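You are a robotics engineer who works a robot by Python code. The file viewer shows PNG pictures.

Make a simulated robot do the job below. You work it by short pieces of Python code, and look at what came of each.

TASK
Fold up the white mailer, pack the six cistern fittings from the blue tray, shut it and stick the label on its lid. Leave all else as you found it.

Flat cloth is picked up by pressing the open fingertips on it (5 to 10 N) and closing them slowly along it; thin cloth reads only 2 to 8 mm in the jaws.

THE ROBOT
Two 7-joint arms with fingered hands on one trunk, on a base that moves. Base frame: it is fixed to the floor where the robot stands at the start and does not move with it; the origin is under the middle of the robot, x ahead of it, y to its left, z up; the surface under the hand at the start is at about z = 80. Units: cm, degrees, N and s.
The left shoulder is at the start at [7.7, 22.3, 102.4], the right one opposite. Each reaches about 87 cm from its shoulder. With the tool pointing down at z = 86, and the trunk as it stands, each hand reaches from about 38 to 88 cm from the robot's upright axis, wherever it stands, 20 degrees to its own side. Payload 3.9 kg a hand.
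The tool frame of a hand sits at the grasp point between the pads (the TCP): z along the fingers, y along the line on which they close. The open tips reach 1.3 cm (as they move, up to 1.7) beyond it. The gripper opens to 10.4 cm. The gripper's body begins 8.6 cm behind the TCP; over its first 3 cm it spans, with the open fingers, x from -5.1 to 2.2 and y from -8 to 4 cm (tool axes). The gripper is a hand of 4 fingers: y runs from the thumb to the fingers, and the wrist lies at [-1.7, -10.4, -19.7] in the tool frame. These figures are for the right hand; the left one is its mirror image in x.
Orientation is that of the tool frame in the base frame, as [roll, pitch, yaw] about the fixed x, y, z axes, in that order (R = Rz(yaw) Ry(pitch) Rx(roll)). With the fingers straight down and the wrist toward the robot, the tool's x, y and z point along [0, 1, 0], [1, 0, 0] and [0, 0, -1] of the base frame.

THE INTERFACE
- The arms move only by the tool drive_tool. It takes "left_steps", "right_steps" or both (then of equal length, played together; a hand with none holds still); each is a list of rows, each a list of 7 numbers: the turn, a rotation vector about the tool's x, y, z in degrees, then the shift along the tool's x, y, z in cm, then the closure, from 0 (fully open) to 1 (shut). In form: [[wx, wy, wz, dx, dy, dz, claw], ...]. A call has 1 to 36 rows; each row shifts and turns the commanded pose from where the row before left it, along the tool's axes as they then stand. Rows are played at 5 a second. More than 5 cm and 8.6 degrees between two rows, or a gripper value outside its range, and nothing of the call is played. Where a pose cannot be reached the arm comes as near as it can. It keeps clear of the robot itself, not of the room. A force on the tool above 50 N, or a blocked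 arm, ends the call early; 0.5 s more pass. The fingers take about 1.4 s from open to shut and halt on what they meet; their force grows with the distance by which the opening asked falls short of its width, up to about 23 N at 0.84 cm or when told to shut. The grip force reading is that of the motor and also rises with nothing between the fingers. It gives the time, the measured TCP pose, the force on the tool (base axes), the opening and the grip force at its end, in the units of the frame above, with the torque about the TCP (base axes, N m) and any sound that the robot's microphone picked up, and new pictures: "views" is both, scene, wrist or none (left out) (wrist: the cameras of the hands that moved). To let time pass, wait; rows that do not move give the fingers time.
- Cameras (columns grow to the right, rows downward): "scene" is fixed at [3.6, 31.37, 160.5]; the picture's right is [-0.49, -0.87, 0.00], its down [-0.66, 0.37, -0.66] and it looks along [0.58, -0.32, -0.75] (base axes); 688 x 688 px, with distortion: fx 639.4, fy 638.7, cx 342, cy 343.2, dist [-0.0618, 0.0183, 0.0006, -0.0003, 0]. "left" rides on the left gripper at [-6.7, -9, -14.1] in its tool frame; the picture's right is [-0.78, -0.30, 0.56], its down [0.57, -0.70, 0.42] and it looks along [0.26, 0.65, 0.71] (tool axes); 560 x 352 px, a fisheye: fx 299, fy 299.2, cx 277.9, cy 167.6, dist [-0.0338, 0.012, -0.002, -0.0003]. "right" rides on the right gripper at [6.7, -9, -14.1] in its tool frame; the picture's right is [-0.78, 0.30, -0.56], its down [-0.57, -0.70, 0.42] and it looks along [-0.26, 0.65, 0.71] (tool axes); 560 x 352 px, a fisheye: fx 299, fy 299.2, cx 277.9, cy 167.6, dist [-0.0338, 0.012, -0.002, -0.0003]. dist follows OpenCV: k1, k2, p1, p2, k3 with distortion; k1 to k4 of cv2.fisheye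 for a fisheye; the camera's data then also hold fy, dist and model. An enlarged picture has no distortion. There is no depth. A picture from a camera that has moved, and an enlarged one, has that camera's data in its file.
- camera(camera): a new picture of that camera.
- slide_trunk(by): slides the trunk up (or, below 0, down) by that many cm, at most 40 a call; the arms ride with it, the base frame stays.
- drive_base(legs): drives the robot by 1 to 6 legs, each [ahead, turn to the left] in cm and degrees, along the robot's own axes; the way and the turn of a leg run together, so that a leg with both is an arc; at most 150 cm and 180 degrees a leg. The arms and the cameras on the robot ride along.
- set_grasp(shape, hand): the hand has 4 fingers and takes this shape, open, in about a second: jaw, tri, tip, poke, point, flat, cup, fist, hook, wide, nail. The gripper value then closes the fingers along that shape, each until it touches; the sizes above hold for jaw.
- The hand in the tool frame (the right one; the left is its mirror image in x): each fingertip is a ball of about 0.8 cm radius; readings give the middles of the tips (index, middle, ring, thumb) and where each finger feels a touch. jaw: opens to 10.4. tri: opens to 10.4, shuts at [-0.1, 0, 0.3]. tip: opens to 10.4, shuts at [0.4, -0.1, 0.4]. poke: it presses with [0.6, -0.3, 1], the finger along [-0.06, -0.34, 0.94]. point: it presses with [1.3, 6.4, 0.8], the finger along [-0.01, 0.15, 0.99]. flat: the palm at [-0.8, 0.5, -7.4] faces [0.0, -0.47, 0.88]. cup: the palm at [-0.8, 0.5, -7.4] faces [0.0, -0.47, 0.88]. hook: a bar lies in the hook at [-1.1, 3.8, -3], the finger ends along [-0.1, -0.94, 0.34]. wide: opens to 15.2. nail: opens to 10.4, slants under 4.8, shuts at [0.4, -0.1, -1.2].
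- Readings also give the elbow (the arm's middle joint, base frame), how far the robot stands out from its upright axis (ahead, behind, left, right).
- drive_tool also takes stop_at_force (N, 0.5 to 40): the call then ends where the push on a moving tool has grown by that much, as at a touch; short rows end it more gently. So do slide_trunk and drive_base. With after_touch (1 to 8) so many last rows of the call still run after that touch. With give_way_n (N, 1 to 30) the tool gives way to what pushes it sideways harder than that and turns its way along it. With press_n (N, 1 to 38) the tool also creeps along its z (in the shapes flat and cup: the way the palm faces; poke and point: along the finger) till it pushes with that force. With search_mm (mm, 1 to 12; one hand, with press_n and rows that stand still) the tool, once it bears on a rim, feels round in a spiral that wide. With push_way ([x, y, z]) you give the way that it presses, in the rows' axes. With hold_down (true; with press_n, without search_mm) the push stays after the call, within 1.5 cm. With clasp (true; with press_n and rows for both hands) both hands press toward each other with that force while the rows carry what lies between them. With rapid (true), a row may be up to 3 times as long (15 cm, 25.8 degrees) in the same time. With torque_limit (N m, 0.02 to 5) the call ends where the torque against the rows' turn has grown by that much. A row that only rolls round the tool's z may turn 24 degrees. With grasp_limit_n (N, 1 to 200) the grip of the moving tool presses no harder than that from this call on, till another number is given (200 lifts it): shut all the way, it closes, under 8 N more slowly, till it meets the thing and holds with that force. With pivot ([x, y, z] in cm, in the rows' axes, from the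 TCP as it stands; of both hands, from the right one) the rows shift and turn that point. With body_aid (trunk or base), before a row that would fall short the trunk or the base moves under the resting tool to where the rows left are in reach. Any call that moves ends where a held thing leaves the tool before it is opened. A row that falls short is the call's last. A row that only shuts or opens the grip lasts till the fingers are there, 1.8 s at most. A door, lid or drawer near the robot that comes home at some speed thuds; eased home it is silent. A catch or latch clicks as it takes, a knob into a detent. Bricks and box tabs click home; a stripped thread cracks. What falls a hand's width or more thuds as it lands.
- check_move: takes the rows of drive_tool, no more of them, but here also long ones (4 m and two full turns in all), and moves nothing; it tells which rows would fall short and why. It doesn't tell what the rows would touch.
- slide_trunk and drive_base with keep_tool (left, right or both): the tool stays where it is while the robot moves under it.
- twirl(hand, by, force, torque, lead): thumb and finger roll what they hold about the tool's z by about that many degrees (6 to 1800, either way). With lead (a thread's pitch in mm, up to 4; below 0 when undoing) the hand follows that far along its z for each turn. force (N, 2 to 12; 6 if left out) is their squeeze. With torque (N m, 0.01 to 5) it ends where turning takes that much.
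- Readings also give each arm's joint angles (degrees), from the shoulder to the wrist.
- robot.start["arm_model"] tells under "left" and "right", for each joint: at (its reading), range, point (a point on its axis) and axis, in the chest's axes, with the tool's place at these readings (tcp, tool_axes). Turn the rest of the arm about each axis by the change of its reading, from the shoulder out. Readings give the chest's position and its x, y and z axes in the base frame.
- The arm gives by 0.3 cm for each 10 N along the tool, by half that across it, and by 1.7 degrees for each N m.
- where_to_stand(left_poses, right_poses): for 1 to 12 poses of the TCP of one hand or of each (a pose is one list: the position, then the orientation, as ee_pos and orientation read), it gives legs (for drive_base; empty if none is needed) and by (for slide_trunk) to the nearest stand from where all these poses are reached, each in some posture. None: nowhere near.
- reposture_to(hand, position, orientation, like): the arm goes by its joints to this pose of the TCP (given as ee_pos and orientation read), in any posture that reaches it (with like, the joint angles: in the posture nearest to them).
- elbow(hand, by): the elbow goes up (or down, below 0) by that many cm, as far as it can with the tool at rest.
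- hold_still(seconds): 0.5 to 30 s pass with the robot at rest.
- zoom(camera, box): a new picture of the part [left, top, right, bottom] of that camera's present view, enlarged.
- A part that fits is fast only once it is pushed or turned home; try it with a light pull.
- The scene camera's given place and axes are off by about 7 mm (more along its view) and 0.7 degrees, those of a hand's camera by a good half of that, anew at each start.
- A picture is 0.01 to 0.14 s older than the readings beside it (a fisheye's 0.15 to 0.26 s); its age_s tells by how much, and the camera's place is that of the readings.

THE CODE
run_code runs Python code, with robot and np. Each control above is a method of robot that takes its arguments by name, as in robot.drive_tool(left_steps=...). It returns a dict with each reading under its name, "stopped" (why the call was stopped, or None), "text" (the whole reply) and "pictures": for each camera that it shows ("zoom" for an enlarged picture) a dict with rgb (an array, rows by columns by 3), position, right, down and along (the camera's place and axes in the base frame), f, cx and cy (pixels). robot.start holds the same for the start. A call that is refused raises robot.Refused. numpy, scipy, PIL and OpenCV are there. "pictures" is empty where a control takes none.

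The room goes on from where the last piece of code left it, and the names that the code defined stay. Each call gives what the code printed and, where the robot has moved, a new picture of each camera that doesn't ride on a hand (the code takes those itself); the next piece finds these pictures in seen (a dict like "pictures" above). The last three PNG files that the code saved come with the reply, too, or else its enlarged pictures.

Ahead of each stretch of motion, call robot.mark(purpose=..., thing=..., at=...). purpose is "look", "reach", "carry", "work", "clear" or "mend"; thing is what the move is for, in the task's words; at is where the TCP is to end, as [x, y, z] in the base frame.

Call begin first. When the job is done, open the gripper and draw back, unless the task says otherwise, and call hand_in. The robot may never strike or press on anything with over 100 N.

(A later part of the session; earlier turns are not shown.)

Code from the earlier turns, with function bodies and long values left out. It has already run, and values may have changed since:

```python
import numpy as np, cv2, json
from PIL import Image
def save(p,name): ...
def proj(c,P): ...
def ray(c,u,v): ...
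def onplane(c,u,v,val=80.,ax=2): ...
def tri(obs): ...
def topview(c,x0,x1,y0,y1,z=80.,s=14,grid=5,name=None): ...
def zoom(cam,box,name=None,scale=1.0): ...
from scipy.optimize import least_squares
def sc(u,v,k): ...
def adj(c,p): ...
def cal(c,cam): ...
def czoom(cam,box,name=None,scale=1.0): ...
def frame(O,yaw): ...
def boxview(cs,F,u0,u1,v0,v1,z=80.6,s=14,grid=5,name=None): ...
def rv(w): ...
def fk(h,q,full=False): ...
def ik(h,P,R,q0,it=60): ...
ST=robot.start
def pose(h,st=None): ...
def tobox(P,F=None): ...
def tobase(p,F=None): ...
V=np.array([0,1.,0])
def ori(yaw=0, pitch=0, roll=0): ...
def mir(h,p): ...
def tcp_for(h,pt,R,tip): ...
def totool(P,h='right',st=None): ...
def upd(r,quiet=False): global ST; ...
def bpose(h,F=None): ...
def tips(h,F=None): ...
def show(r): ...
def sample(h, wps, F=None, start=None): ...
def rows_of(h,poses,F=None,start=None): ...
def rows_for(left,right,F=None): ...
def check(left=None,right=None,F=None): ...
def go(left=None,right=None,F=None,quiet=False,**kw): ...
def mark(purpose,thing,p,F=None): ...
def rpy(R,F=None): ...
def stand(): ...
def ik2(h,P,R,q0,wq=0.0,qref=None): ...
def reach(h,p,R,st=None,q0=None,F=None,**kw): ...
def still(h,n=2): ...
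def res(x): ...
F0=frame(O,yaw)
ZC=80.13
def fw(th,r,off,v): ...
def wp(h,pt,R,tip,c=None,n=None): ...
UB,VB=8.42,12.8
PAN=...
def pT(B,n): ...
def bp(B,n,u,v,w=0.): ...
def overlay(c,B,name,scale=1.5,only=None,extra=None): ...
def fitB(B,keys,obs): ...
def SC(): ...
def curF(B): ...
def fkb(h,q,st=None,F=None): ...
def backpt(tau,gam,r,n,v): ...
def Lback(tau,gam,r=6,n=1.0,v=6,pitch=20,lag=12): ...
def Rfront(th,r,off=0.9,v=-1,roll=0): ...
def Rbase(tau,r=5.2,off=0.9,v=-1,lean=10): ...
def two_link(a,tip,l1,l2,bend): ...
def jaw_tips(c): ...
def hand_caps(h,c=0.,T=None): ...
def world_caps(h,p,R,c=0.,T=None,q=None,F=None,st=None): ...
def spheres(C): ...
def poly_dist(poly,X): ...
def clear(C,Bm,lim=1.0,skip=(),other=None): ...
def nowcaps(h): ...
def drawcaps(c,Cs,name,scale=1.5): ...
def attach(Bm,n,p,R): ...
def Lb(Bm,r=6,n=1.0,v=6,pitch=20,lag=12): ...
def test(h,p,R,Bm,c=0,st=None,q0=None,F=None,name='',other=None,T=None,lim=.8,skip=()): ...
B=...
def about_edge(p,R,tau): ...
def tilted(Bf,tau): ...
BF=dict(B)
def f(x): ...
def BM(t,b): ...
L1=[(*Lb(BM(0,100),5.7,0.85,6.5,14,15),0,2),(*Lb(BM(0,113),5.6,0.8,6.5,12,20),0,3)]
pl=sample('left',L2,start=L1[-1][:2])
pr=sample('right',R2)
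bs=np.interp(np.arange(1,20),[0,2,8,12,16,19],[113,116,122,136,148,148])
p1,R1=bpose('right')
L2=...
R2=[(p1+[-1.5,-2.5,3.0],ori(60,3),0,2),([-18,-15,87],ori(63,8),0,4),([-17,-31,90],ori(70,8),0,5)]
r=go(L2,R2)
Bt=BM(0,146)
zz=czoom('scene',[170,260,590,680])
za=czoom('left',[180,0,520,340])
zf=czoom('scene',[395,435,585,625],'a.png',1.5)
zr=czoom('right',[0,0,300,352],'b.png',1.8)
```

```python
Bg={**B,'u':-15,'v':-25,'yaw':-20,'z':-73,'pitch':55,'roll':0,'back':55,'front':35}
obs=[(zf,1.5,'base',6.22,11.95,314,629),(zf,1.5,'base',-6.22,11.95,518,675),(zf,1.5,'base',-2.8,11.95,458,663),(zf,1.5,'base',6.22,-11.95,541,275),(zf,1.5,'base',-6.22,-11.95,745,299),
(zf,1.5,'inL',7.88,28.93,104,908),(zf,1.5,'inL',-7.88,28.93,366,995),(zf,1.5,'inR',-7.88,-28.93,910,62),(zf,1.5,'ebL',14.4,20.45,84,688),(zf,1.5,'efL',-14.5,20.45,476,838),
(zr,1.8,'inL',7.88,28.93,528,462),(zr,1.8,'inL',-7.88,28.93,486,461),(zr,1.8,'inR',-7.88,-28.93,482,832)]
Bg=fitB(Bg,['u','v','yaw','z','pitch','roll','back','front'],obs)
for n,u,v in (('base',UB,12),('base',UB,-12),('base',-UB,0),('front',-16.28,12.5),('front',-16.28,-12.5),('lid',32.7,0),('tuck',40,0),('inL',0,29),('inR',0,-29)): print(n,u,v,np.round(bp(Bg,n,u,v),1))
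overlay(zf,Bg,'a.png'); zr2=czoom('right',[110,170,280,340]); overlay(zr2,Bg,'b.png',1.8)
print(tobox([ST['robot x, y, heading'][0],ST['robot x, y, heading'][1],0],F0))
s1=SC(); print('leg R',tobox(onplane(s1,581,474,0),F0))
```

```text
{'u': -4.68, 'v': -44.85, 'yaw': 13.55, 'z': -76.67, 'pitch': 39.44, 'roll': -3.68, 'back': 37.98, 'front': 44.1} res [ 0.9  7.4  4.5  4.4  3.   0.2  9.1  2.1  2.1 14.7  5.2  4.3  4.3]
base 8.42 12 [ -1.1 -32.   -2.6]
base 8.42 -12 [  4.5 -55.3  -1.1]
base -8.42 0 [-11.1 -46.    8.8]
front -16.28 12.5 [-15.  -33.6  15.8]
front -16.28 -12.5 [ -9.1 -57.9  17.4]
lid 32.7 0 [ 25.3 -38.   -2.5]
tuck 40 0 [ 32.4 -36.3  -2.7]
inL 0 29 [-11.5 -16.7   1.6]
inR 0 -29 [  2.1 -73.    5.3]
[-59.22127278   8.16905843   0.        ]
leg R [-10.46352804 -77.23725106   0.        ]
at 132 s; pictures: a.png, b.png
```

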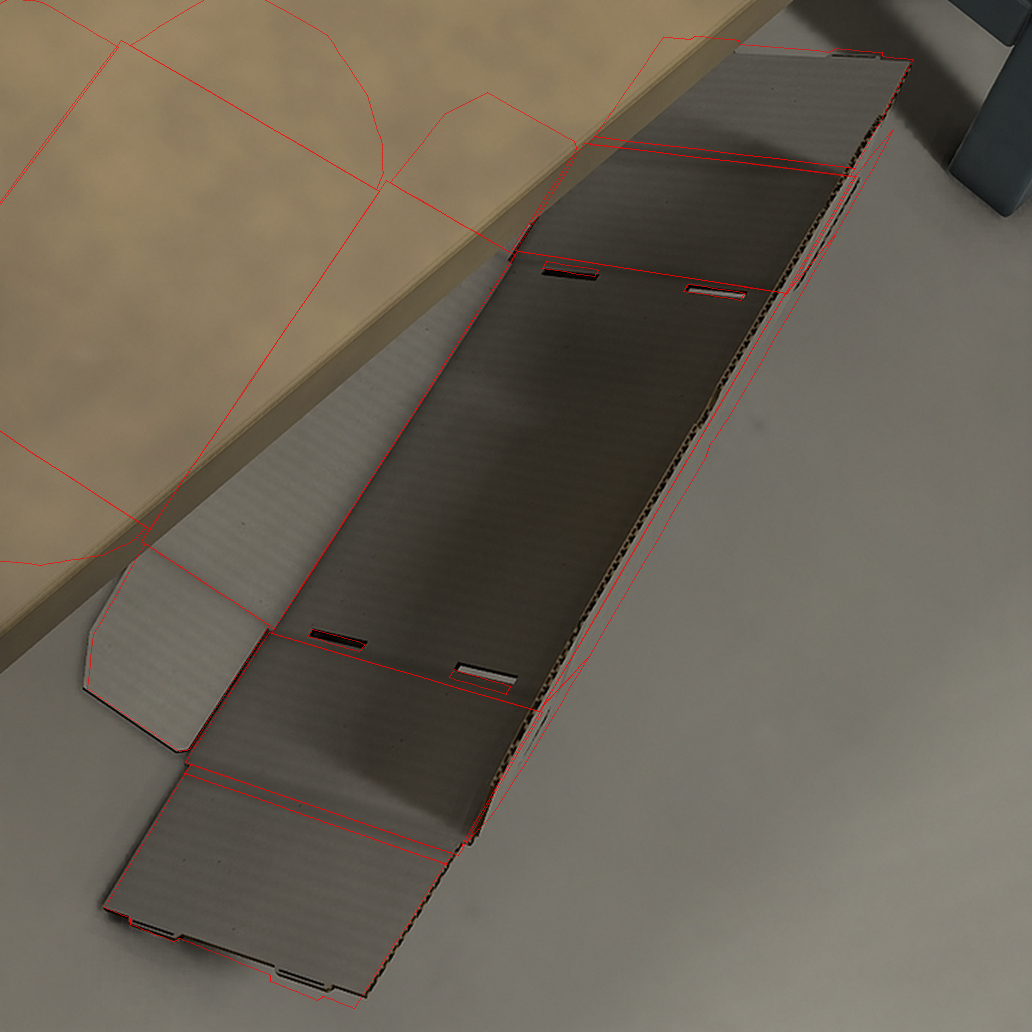

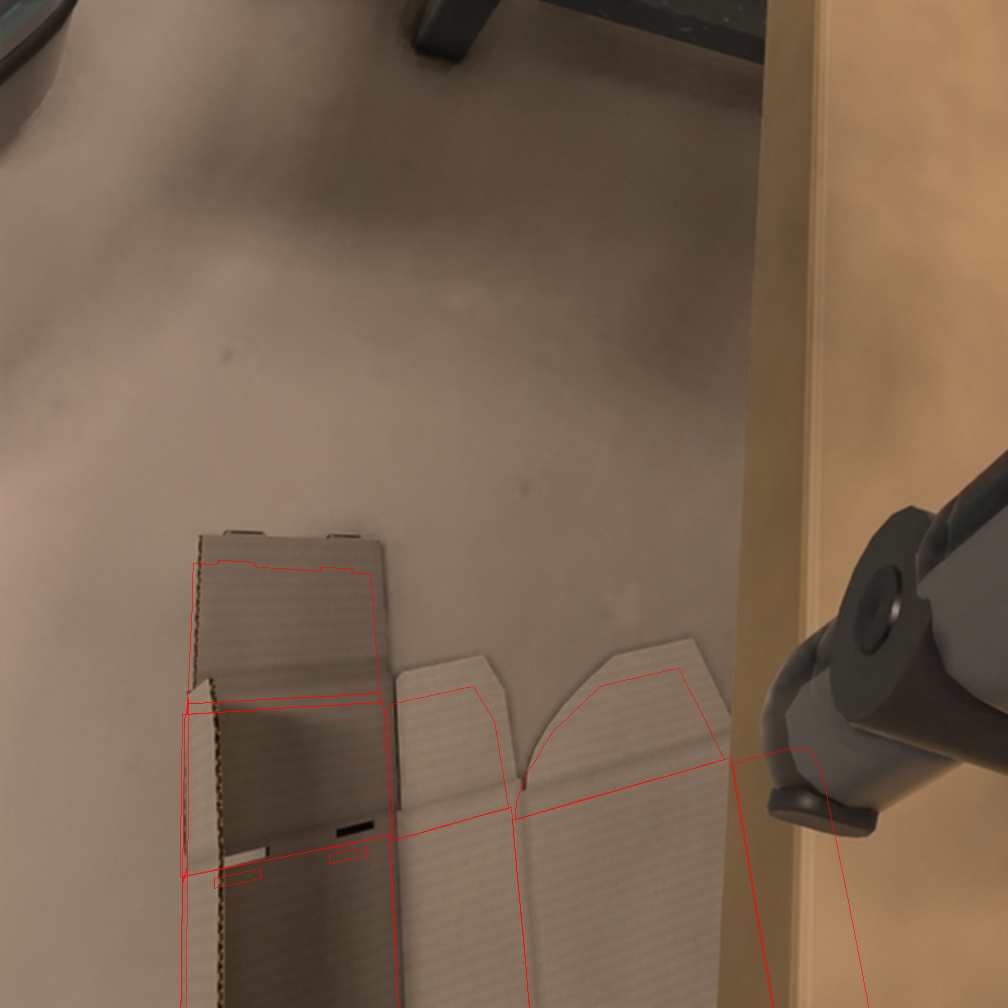

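```python
obs=[(zf,1.5,'base',6.22,11.95,314,629),(zf,1.5,'base',-6.22,11.95,518,675),(zf,1.5,'base',-2.8,11.95,458,663),(zf,1.5,'base',6.22,-11.95,541,275),(zf,1.5,'base',-6.22,-11.95,745,299),
(zf,1.5,'inL',7.88,28.93,104,908),(zf,1.5,'inL',-7.88,28.93,366,995),(zf,1.5,'inR',-7.88,-28.93,910,62),(zf,1.5,'ebL',14.4,20.45,84,688),(zf,1.5,'efL',-14.5,20.45,476,838),(zf,1.5,'front',-16.28,-1.1,711,404)]
obs2=[(zr2,1.8,'inL',-7.88,28.93,200,535),(zr2,1.8,'inL',7.88,28.93,383,541),(zr2,1.8,'ebL',14.4,20.45,484,655),(zr2,1.8,'dustL',29.6,18.6,693,638),(zr2,1.8,'base',6.22,11.95,375,829),(zr2,1.8,'efL',-14.5,20.45,212,678)]
def floorB(x): return {**B,'u':x[0],'v':x[1],'yaw':x[2],'pitch':x[3],'back':x[3],'roll':0,'z':0.1+UB*np.sin(np.radians(x[3]))-ZC,'front':x[4]}
def fitfloor(obs,x0):
    def f(x):
        b=floorB(x); return np.concatenate([proj(c,tobase(bp(b,n,u,v,0.05),F0))[0]-sc(px,py,k) for c,k,n,u,v,px,py in obs])
    s_=least_squares(f,x0); print(s_.x.round(2),np.abs(s_.fun).reshape(-1,2).max(1).round(1)); b=floorB(s_.x); print('  top',bp(b,'front',-16.28,0).round(1),'crease',bp(b,'front',-UB,0).round(1)); return b
Bg=fitfloor(obs,[-5,-44,13,45,35]); Bg2=fitfloor(obs2,[-5,-44,13,45,35])
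x,y,hd,zc=stand(); FR=frame([x,y,0],hd)
for p in ((461,305),(440,375),(350,425),(270,432),(25,295)): print(p,[tobox(onplane(zr,*sc(*p,1.8),z),FR)[:2].round(0).tolist() for z in (10,18)])
print('leg L',tobox(onplane(zr,*sc(545,347,1.8),0),F0))
zb=czoom('right',[0,60,200,352],'a.png',1.6); zl=czoom('left',[330,0,560,352],'b.png',1.6)
```

```text
[ -5.17 -43.68  13.78  38.68  50.78] [ 4.   6.   4.2  3.9  4.5  4.3  6.1  7.   3.7 29.3  7.7]
  top [-11.6 -45.3  18.5] crease [-11.6 -45.2  10.6]
[ -5.12 -43.87  13.58  39.04  52.15] [0.  0.8 0.4 0.5 0.4 0.1]
  top [-11.3 -45.4  18.6] crease [-11.5 -45.4  10.7]
(461, 305) [[15.0, 25.0], [18.0, 20.0]]
(440, 375) [[26.0, 4.0], [28.0, 1.0]]
(350, 425) [[21.0, -14.0], [23.0, -15.0]]
(270, 432) [[12.0, -20.0], [15.0, -21.0]]
(25, 295) [[-29.0, -17.0], [-22.0, -18.0]]
leg L [-8.55263816 25.07136429  0.        ]
at 134 s; pictures: a.png, b.png
```

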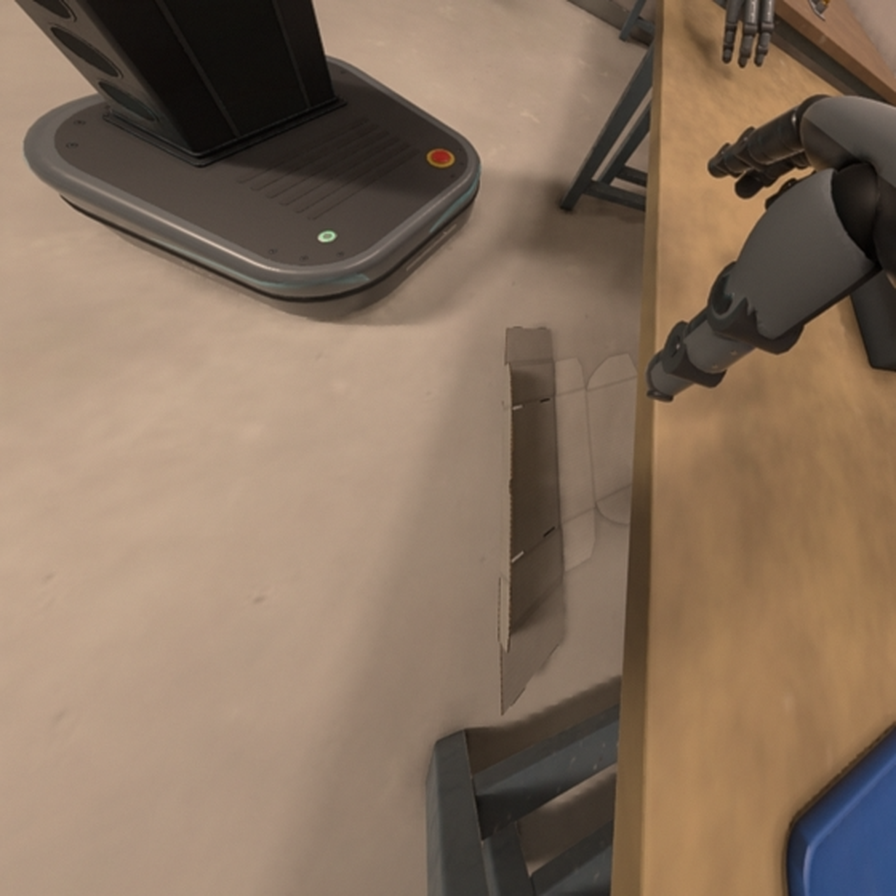

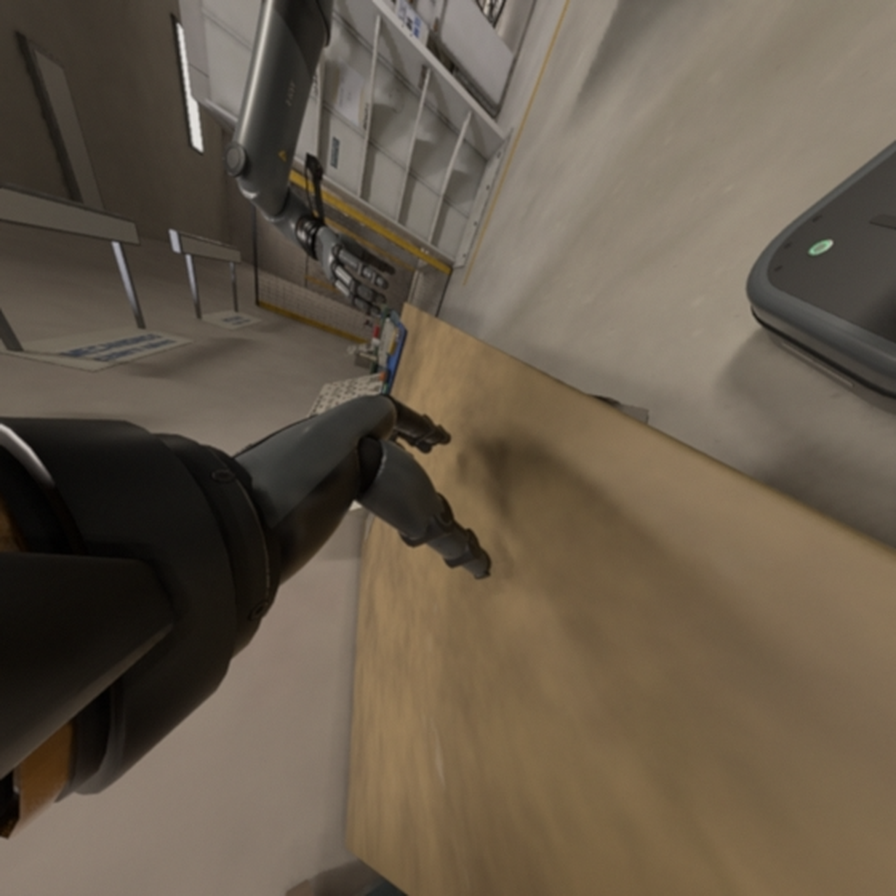

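```python
Bg=Bg2; top=bp(Bg,'front',-16.28,0)
x,y,hd,zc=stand(); low=(x,y,hd,57.)
Rp=ori(13.6,0); pp=top+[0,0,-4.0]+Rp@[1.0,0,0]
pw=np.array([-29,-42,88.])
q,_=test('right',pw,Rp,Bg,name='wait',skip=tuple(PAN))
q,_=test('right',pw+[0,0,57-zc],Rp,Bg,st=low,q0=q,name='low')
q,_=test('right',pp+[0,0,9],Rp,Bg,st=low,q0=q,name='above',c=.3)
q,_=test('right',pp,Rp,Bg,st=low,q0=q,name='pinch',c=.5)
pl=np.array([-28,50,84.]);Rl=ori(-30,0)
test('left',pl,Rl,Bg,name='park')
Lw=[([-7,15,90],rv(-V*np.radians(15))@ori(-85,3),0,4),([-19,33,92],ori(-55,0),0,7),(pl,Rl,0,7)]
Rw=[(pw,Rp,0.3,18)]
check(Lw,Rw)
for P,R,c in sample('left',Lw)[::2]: print(clear(world_caps('left',P,R),Bg,2),end=' / ')
```

```text
r wait [-29. -42.  88.] [-13  66  13 127  78 -67 -11]  | 
r low [-29.  -42.   32.4] [-14  69  13 127  80 -64 -10]  | 
r above [-11.6 -44.4  23.6] [ 27  53 -24  90  68 -59 -16]  | 
r pinch [-11.6 -44.4  14.6] [ 26  47 -29  79  66 -51 -23]  | 
l park [-28.  50.  84.] [-47   6  66 140  80 -91 -45]  | 
left 18 rows; max step 3.67 max turn 5.43
right 18 rows; max step 1.2 max turn 4.1
left hand would fall short: row 8, 9, 10, 11, 12 (row 8: joint 1, 4 at its end (1 is at the shoulder); short by 2.3 cm and 3.0 degrees; another posture of the arm reaches the last pose; with body_aid the robot looks for a place from which the rows are in reach)
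left fingertips at the last pose, as now bent (base frame): [[14.9, 43.9, 83.6], [16.2, 45.8, 83.6], [17.0, 48.1, 84.0], [4.4, 48.8, 83.9]]
right fingertips at the last pose, as now bent (base frame): [[31.1, -40.2, 87.8], [32.2, -42.2, 87.7], [33.2, -44.4, 88.1], [20.8, -46.2, 88.0]]
 /  /  /  /  /  /  /  /  /
at 137 s; pictures: scene
```

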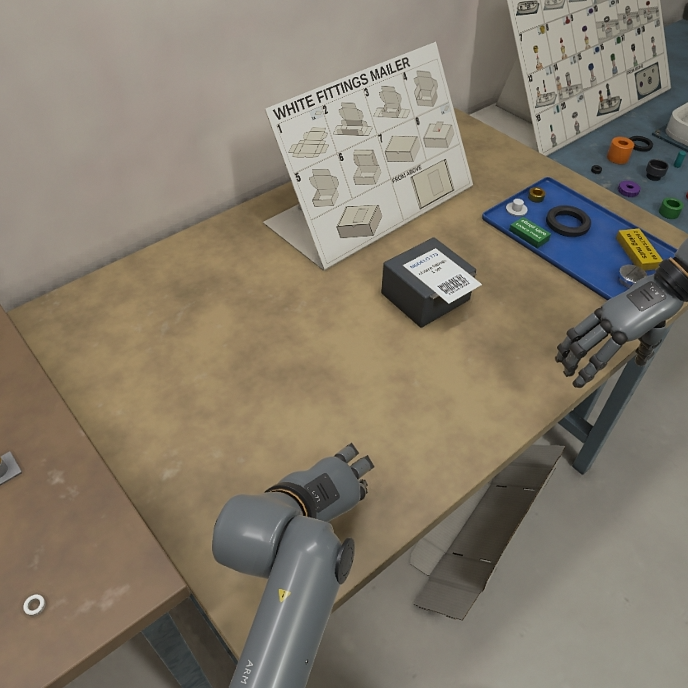

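```python
pl=np.array([-24,50,88.]);Rl=ori(-60,0)
test('left',pl,Rl,Bg,name='park')
Lw=[([-5,16,90],rv(-V*np.radians(15))@ori(-87,3),0,4),([-11,34,94],ori(-78,0),0,7),(pl,Rl,0,7)]
check(Lw,Rw)
for P,R,c in sample('left',Lw)[::2]: print(clear(world_caps('left',P,R),Bg,2),end=' / ')
```

```text
l park [-24.  50.  88.] [-49  30  66 129 100 -97 -58]  | 
left 18 rows; max step 3.79 max turn 4.71
right 18 rows; max step 1.2 max turn 4.1
every row is in reach
left fingertips at the last pose, as now bent (base frame): [[16.7, 42.6, 87.7], [18.9, 43.7, 87.7], [20.7, 45.3, 88.1], [10.1, 52.1, 88.0]]
right fingertips at the last pose, as now bent (base frame): [[31.1, -40.2, 87.8], [32.2, -42.2, 87.7], [33.2, -44.4, 88.1], [20.8, -46.2, 88.0]]
 /  /  /  /  /  /  /  /  /
at 139 s; pictures: scene
```

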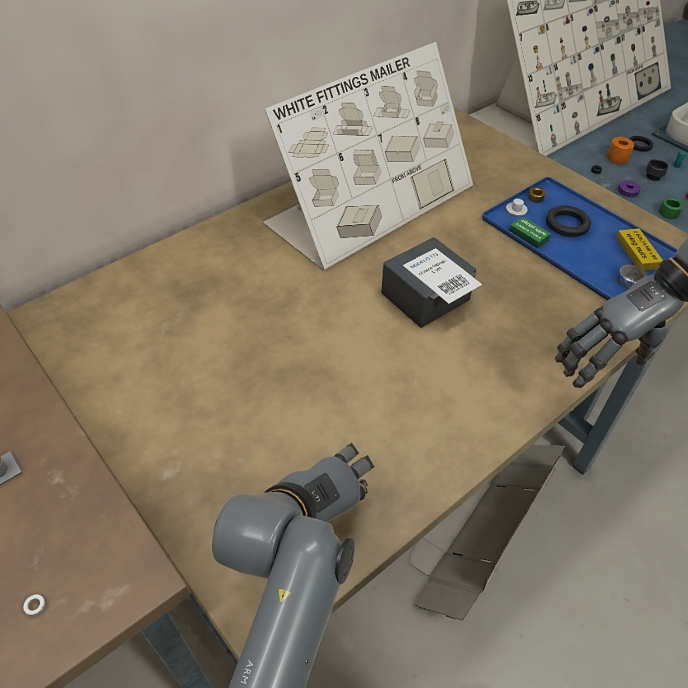

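```python
mark('mend','fallen white mailer',pp)
r=go(Lw,Rw)
print(tobox(ST['left_elbow'],F0),tobox(ST['right_elbow'],F0))
assert r['stopped'] is None and tips('left')[:,0].max()<-17 and tips('right')[:,0].max()<-20
r=upd(robot.slide_trunk(by=-40),True); r=upd(robot.slide_trunk(by=-14))
za=czoom('right',[60,0,400,340]); overlay(za,Bg,'a.png',1.8)
```

```text
t 142.8 stopped: None
  left jaw tcp [-24.11  49.89  88.19] F [-0.2 -0.2  0.4] w 10.23 gf 0.1 q [-48  29  66 129 100 -98 -58]
  right jaw tcp [-28.89 -41.99  88.12] F [0.5 0.1 0.4] w 7.39 gf 0.1 q [  9 118 -28 127 116 -24 -18]
  * left joints allow a turn about the tool's z of [120.0, -40.0]
  * right joints allow a turn about the tool's z of [0.0, -180.0]
[-59.19894068  47.09574338  97.8       ] [-68.71076884 -40.05855155 125.28      ]
t 150.4 stopped: None
  left jaw tcp [-24.05  50.13  34.05] F [-0.2  0.5 -0.5] w 10.23 gf 0.1 q [-49  29  66 129 100 -98 -58]
  right jaw tcp [-28.91 -41.98  34.35] F [ 0.4 -0.5  0. ] w 7.39 gf 0.1 q [ 11 117 -29 128 116 -24 -18]
at 150 s; pictures: scene, a.png
```

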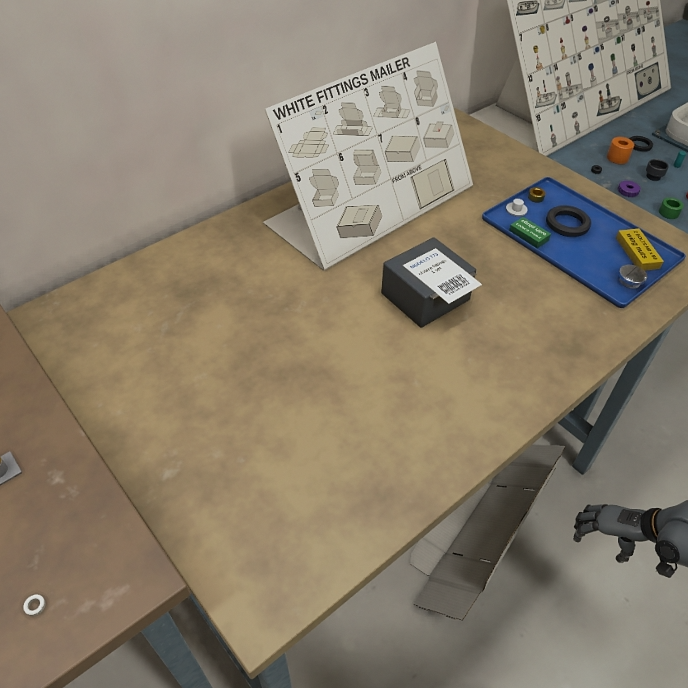

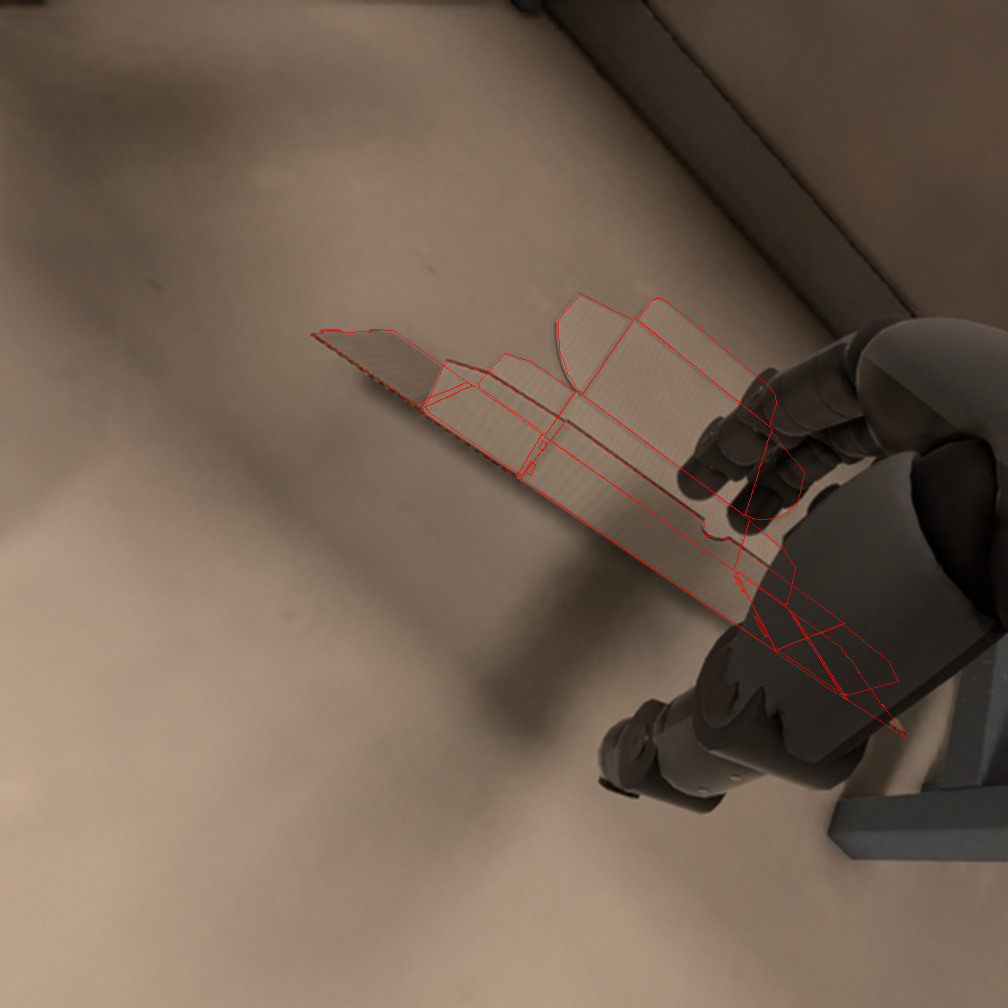

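```python
pp=top+[0,0,-4.3]+Rp@[0.6,0,0]
Rw=[(pp+[-3,-0.5,9],Rp,0.4,7),(pp,Rp,0.55,5)]
check(None,Rw)
for P,R,c in sample('right',Rw)[4:]: print(clear(world_caps('right',P,R,c),Bg,1),end=' / ')
r=go(None,Rw,quiet=True)
r=go(None,[(None,None,1.0,1),(None,None,1.0,2)]); print(tips('right'))
za=czoom('right',[60,0,400,340]); overlay(za,Bg,'a.png',1.8)
```

```text
right 12 rows; max step 3.27 max turn 0.04
every row is in reach
right fingertips at the last pose, as now bent (base frame): [[47.6, -40.4, 13.7], [48.6, -42.4, 13.7], [49.5, -44.4, 14.1], [39.9, -45.1, 13.8]]
 /  /  /  /  /  /  /  / t 156.2 stopped: None
  left jaw tcp [-24.11  49.97  34.03] F [-0.6  0.2  0.4] w 10.23 gf 0.1 q [-49  29  66 129 100 -98 -58]
  right jaw tcp [-11.33 -44.73  14.  ] F [-0.  -0.1  0. ] w 0.01 gf 22.9 q [ 33  53 -45  76  77 -40 -22]
  * left_mean force [0.04, 0.09, -0.05]
  * right_mean force [-0.09, 0.14, -0.01]
  * right_touch [[0.73, 0.08, 0.23], [-1.07, 0.05, 0.44], [-3.01, -0.04, -0.03], [0.08, -0.2, 0.39]]
  * right joints allow a turn about the tool's z of [150.0, -40.0]
[[-10.85520656 -43.84247747  13.70225602]
 [-10.60995418 -45.64701882  13.6043694 ]
 [-10.1297781  -47.49503759  14.0078016 ]
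 [-12.00959013 -44.91434122  13.65635746]]
at 156 s; pictures: scene, a.png
```

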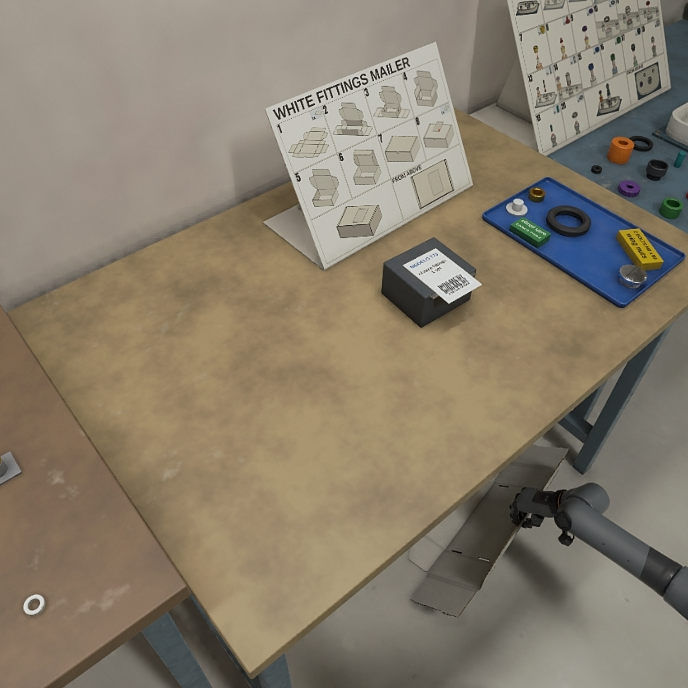

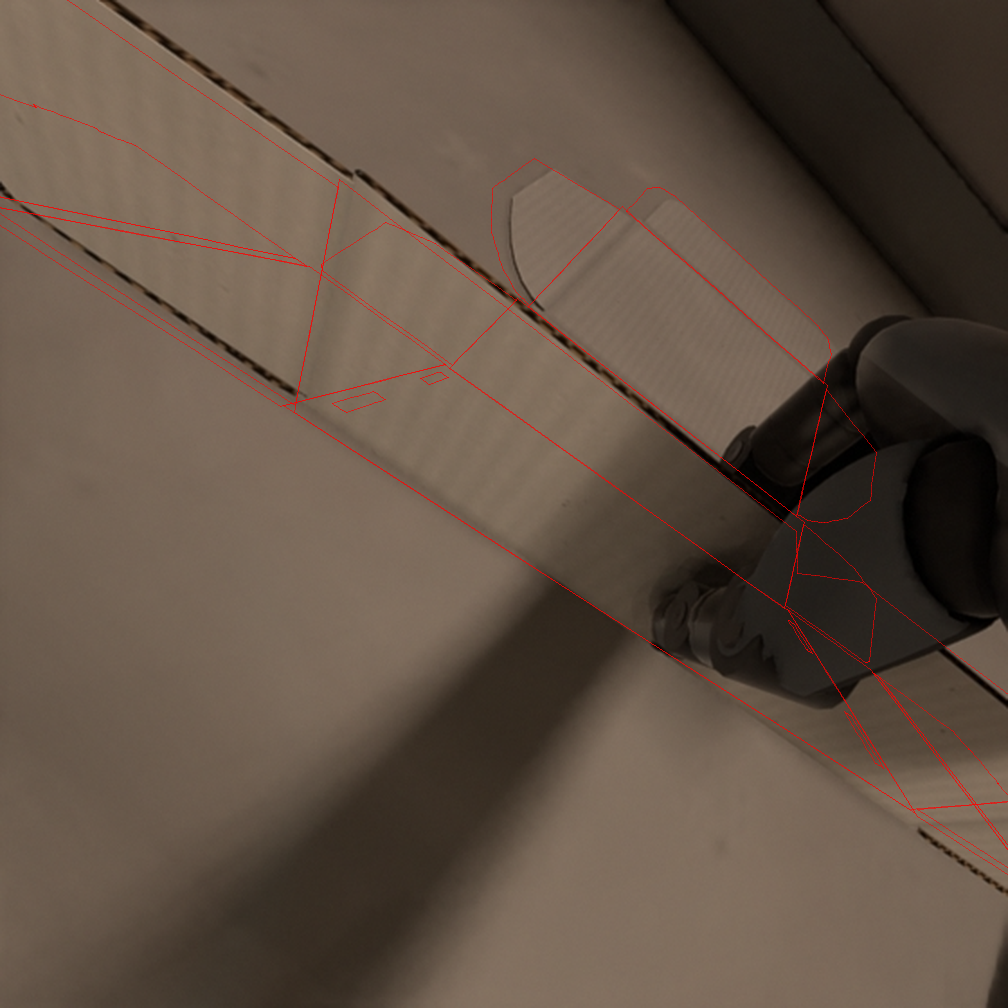

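```python
Rw=[([-12,-44,22],ori(12,3),1,5),([-13,-38,44],ori(0,12),1,11)]
check(None,Rw)
mark('mend','fallen white mailer',[-55,-21,44])
r=go(None,Rw)
assert r['stopped'] is None and ST['right_finger_force']>15
r=upd(robot.drive_base(legs=[[-42,0]]))
print(ST['right_touch'],ST['right_torque'])
zz=czoom('scene',[380,380,688,688],'a.png',1.3)
za=czoom('right',[60,0,400,340],'b.png',1.6)
zl=czoom('left',[200,0,560,352],'c.png',1.6)
```

```text
right 16 rows; max step 2.57 max turn 1.73
every row is in reach
right fingertips at the last pose, as now bent (base frame): [[41.8, -36.0, 44.0], [42.0, -37.8, 43.8], [42.3, -39.7, 44.2], [40.5, -37.0, 43.7]]
t 159.8 stopped: None
  left jaw tcp [-24.1   49.95  34.03] F [ 0.1 -0.6  0. ] w 10.23 gf 0.0 q [-49  30  66 129 100 -98 -58]
  right jaw tcp [-13.01 -37.86  43.98] F [ 0.5 -0.3 -0.6] w 0.01 gf 23.1 q [ 30  82 -26 122  65 -50  30]
  * right_touch [[0.75, 0.22, 0.31], [-0.99, -0.03, 0.35], [-2.9, -0.22, -0.06], [-0.03, -0.14, 0.41]]
  * right joints allow a turn about the tool's z of [140.0, -190.0]
t 162.3 stopped: None
  left jaw tcp [-62.79  65.67  33.96] F [ 0.9  0.2 -0.3] w 10.23 gf 0.1 q [-49  30  66 129 100 -98 -58]
  right jaw tcp [-52.09 -22.28  43.99] F [-0.6 -0.1 -1.5] w 0.01 gf 23.1 q [ 30  82 -26 122  65 -50  30]
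  * right_touch [[0.9, 0.31, 0.22], [-1.0, -0.08, 0.32], [-2.92, -0.28, -0.29], [-0.02, -0.21, 0.35]]
[[0.9, 0.31, 0.22], [-1.0, -0.08, 0.32], [-2.92, -0.28, -0.29], [-0.02, -0.21, 0.35]] [-0.01, 0.08, 0.0]
at 162 s; pictures: scene, a.png, b.png, c.png
```

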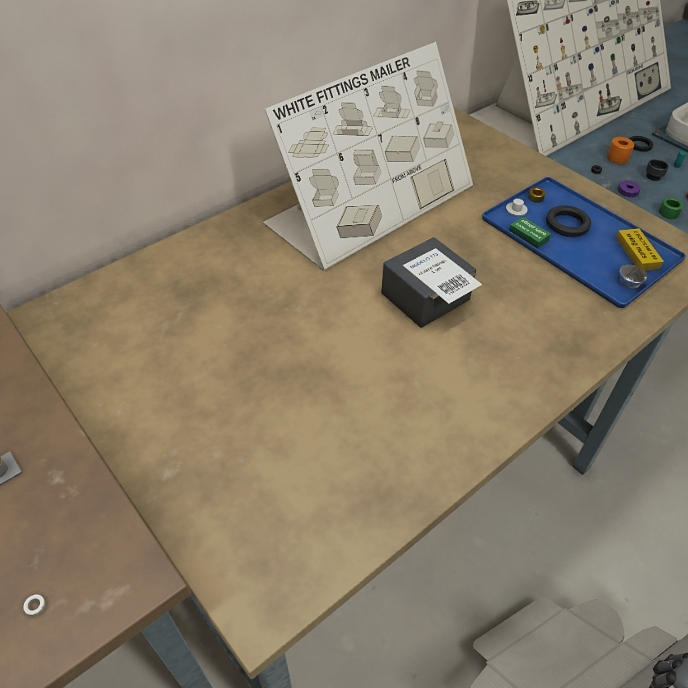

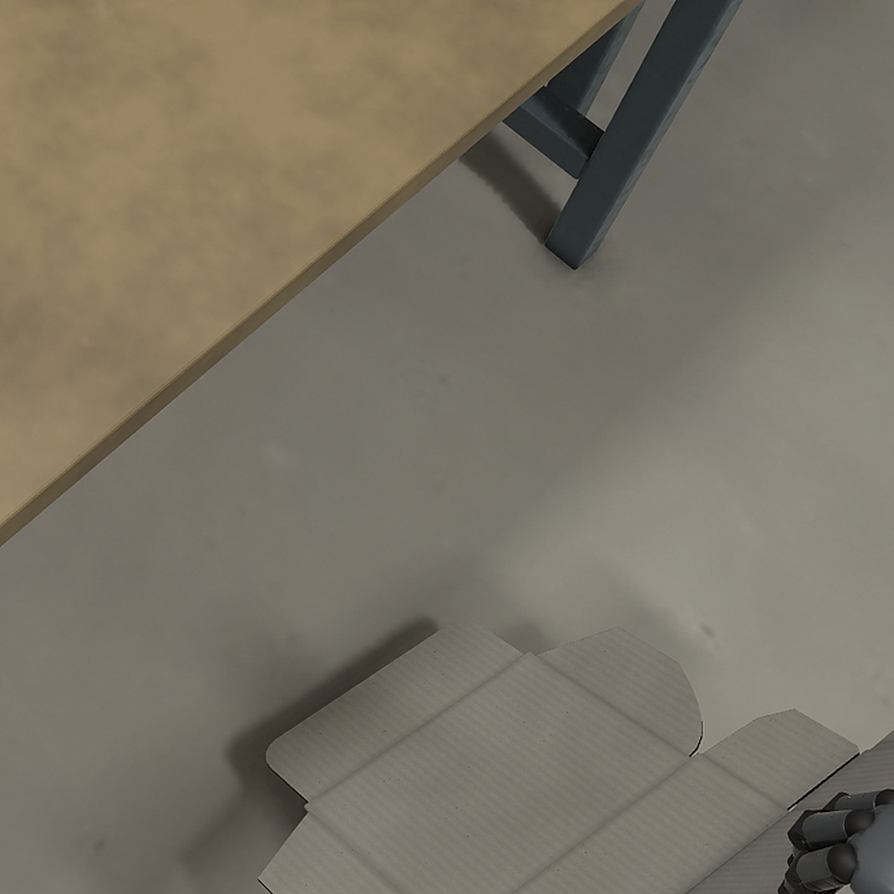

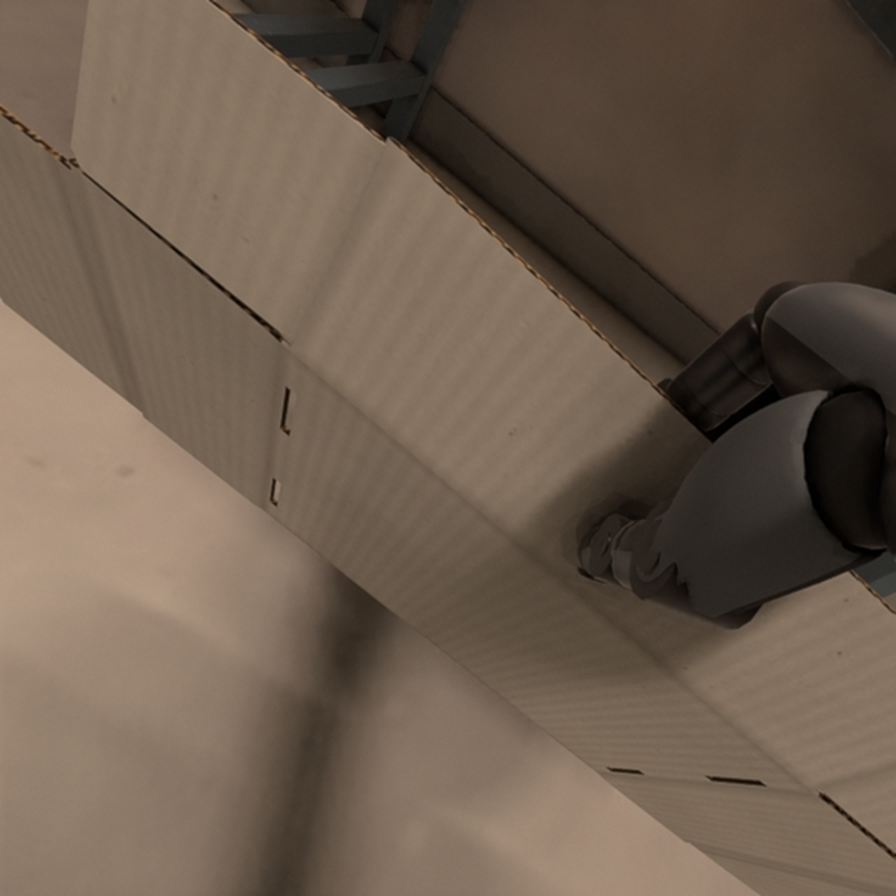

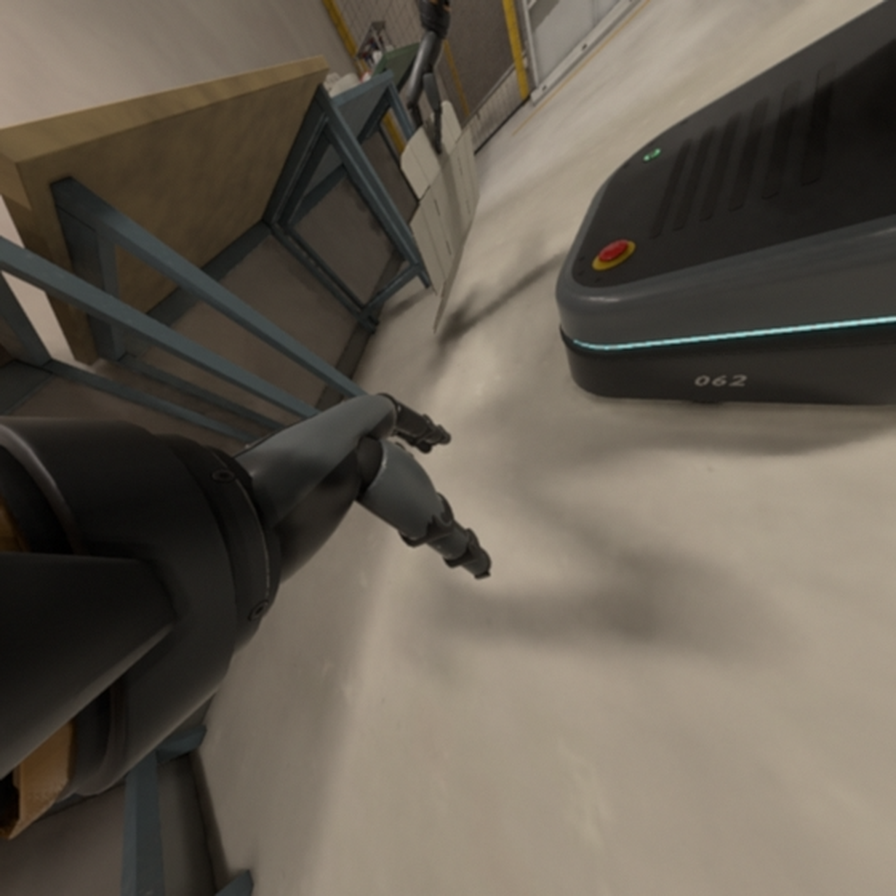

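```python
obs=[(za,1.6,'front',-16.28,12.5,388,138),(za,1.6,'base',-8.6,12.6,285,342),(za,1.6,'base',-6.22,12.2,288,387),(za,1.6,'base',-2.8,12.2,286,433),(za,1.6,'base',2.8,12.2,275,479),(za,1.6,'base',6.22,12.2,275,504),(za,1.6,'base',-6.22,-12.2,763,783),(za,1.6,'base',6.22,-12.2,609,769),
(zz,1.3,'lid',32.7,11.72,305,805),(zz,1.3,'lid',32.7,-11.72,529,653),(zz,1.3,'dustR',29.6,-18.6,616,627),(zz,1.3,'ebR',14.4,-20.45,795,709),(zz,1.3,'dustL',29.6,18.6,258,880)]
Bh=fitB({**B,'u':-48,'v':-23,'z':-48,'yaw':0,'pitch':65,'roll':0,'back':30,'front':25,'lid':0},['u','v','z','yaw','pitch','roll','back','front','lid'],obs)
p,R=bpose('right')
for n,u,v in (('front',-16.28,0),('base',-UB,0),('base',UB,0),('lid',16.2,0),('lid',32.7,0),('tuck',40,10),('tuck',40,-10),('inL',0,29),('inR',0,-29)): print(n,u,v,np.round(bp(Bh,n,u,v),1),np.round(bp(Bh,n,u,v)-p,1))
print(pT(Bh,'front')[0].T@(p-pT(Bh,'front')[1]))
```

```text
{'u': -50.48, 'v': -23.19, 'z': -47.47, 'yaw': -9.65, 'pitch': 75.97, 'roll': 0.79, 'back': 40.11, 'front': 17.36, 'lid': -2.77} res [0.5 1.7 1.3 1.8 0.7 1.5 0.2 1.  1.  0.7 1.8 0.3 0.7]
front -16.28 0 [-52.1 -23.1  48.7] [ 0.  -0.9  4.7]
base -8.42 0 [-52.5 -23.   40.8] [-0.4 -0.7 -3.2]
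base 8.42 0 [-48.4 -23.4  24.5] [  3.6  -1.1 -19.5]
lid 16.2 0 [-42.2 -24.4  19.9] [  9.9  -2.1 -24.1]
lid 32.7 0 [-29.5 -26.4   9.6] [ 22.6  -4.2 -34.4]
tuck 40 10 [-22.2 -17.5   5.2] [ 29.9   4.8 -38.8]
tuck 40 -10 [-25.5 -37.2   4.9] [ 26.6 -14.9 -39.1]
inL 0 29 [-45.6   5.4  33.1] [  6.5  27.7 -10.9]
inR 0 -29 [-55.3 -51.8  32.3] [ -3.3 -29.5 -11.7]
[-11.58750333   0.78413568   0.12198436]
at 162 s; pictures: none, as the robot has not moved
```

```python
mark('mend','white mailer back onto the table',[11,0.8,124])
r=upd(robot.slide_trunk(by=32),True); r=upd(robot.slide_trunk(by=32))
x,y,hd,zc=stand(); a=np.radians(hd); dv=tobox([x+50*np.cos(a),y+50*np.sin(a),0],F0)-tobox([x,y,0],F0)
Rc=ori(9.6,12); pc=np.array([11,1.2,124])-dv; print(pc)
Rw=[([-50,-14,121],ori(3,12),1,6),(pc,Rc,1,12)]
check(None,Rw); test('right',pc,Rc,Bh,c=1,skip=tuple(PAN))
```

```text
t 171.2 stopped: None
  left jaw tcp [-62.66  65.66  97.98] F [-0.8 -0.6  0. ] w 10.23 gf 0.1 q [-49  30  66 129 100 -98 -58]
  right jaw tcp [-51.94 -22.33 107.86] F [ 0.7 -0.1 -1.2] w 0.01 gf 22.7 q [ 30  82 -27 122  65 -50  30]
  * right_touch [[0.77, 0.3, 0.17], [-1.07, 0.0, 0.33], [-2.83, -0.19, -0.26], [-0.05, -0.26, 0.39]]
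[-35.35038192  19.95212245 124.        ]
right 18 rows; max step 3.95 max turn 0.68
every row is in reach
right fingertips at the last pose, as now bent (base frame): [[9.0, 17.1, 123.8], [9.4, 15.3, 123.8], [9.8, 13.4, 124.2], [7.9, 15.9, 123.7]]
r  [-35.4  20.  124. ] [ 95  22 -59  87  57 -74  54]  |
at 171 s; pictures: scene
```

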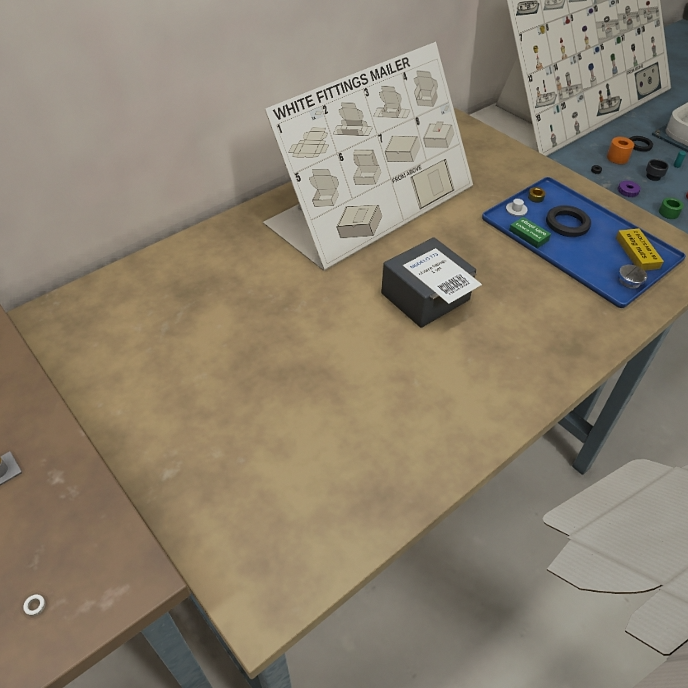

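```python
pc=np.array([11,-1.5,127.5])-dv
Rw=[([-51,-16,124.5],ori(3,12),1,7),(pc,Rc,1,12)]
r=go(None,Rw)
assert r['stopped'] is None and ST['right_finger_force']>15
s1=SC(); Image.fromarray(s1['rgb']).save('a.png')
za=czoom('right',[60,0,400,340],'b.png',1.6)
```

```text
t 175.5 stopped: None
  left jaw tcp [-62.79  65.55  98.06] F [-0.  -0.6 -0.5] w 10.23 gf 0.0 q [-49  29  66 128 100 -98 -58]
  right jaw tcp [-35.37  17.35 127.64] F [ 0.   0.6 -1.3] w 0.01 gf 22.8 q [ 95  24 -54  86  58 -77  49]
  * right_touch [[0.82, 0.37, 0.22], [-1.03, -0.05, 0.32], [-2.87, -0.16, -0.17], [0.03, -0.27, 0.35]]
  * right joints allow a turn about the tool's z of [70.0, -80.0]
at 176 s; pictures: scene, a.png, b.png
```

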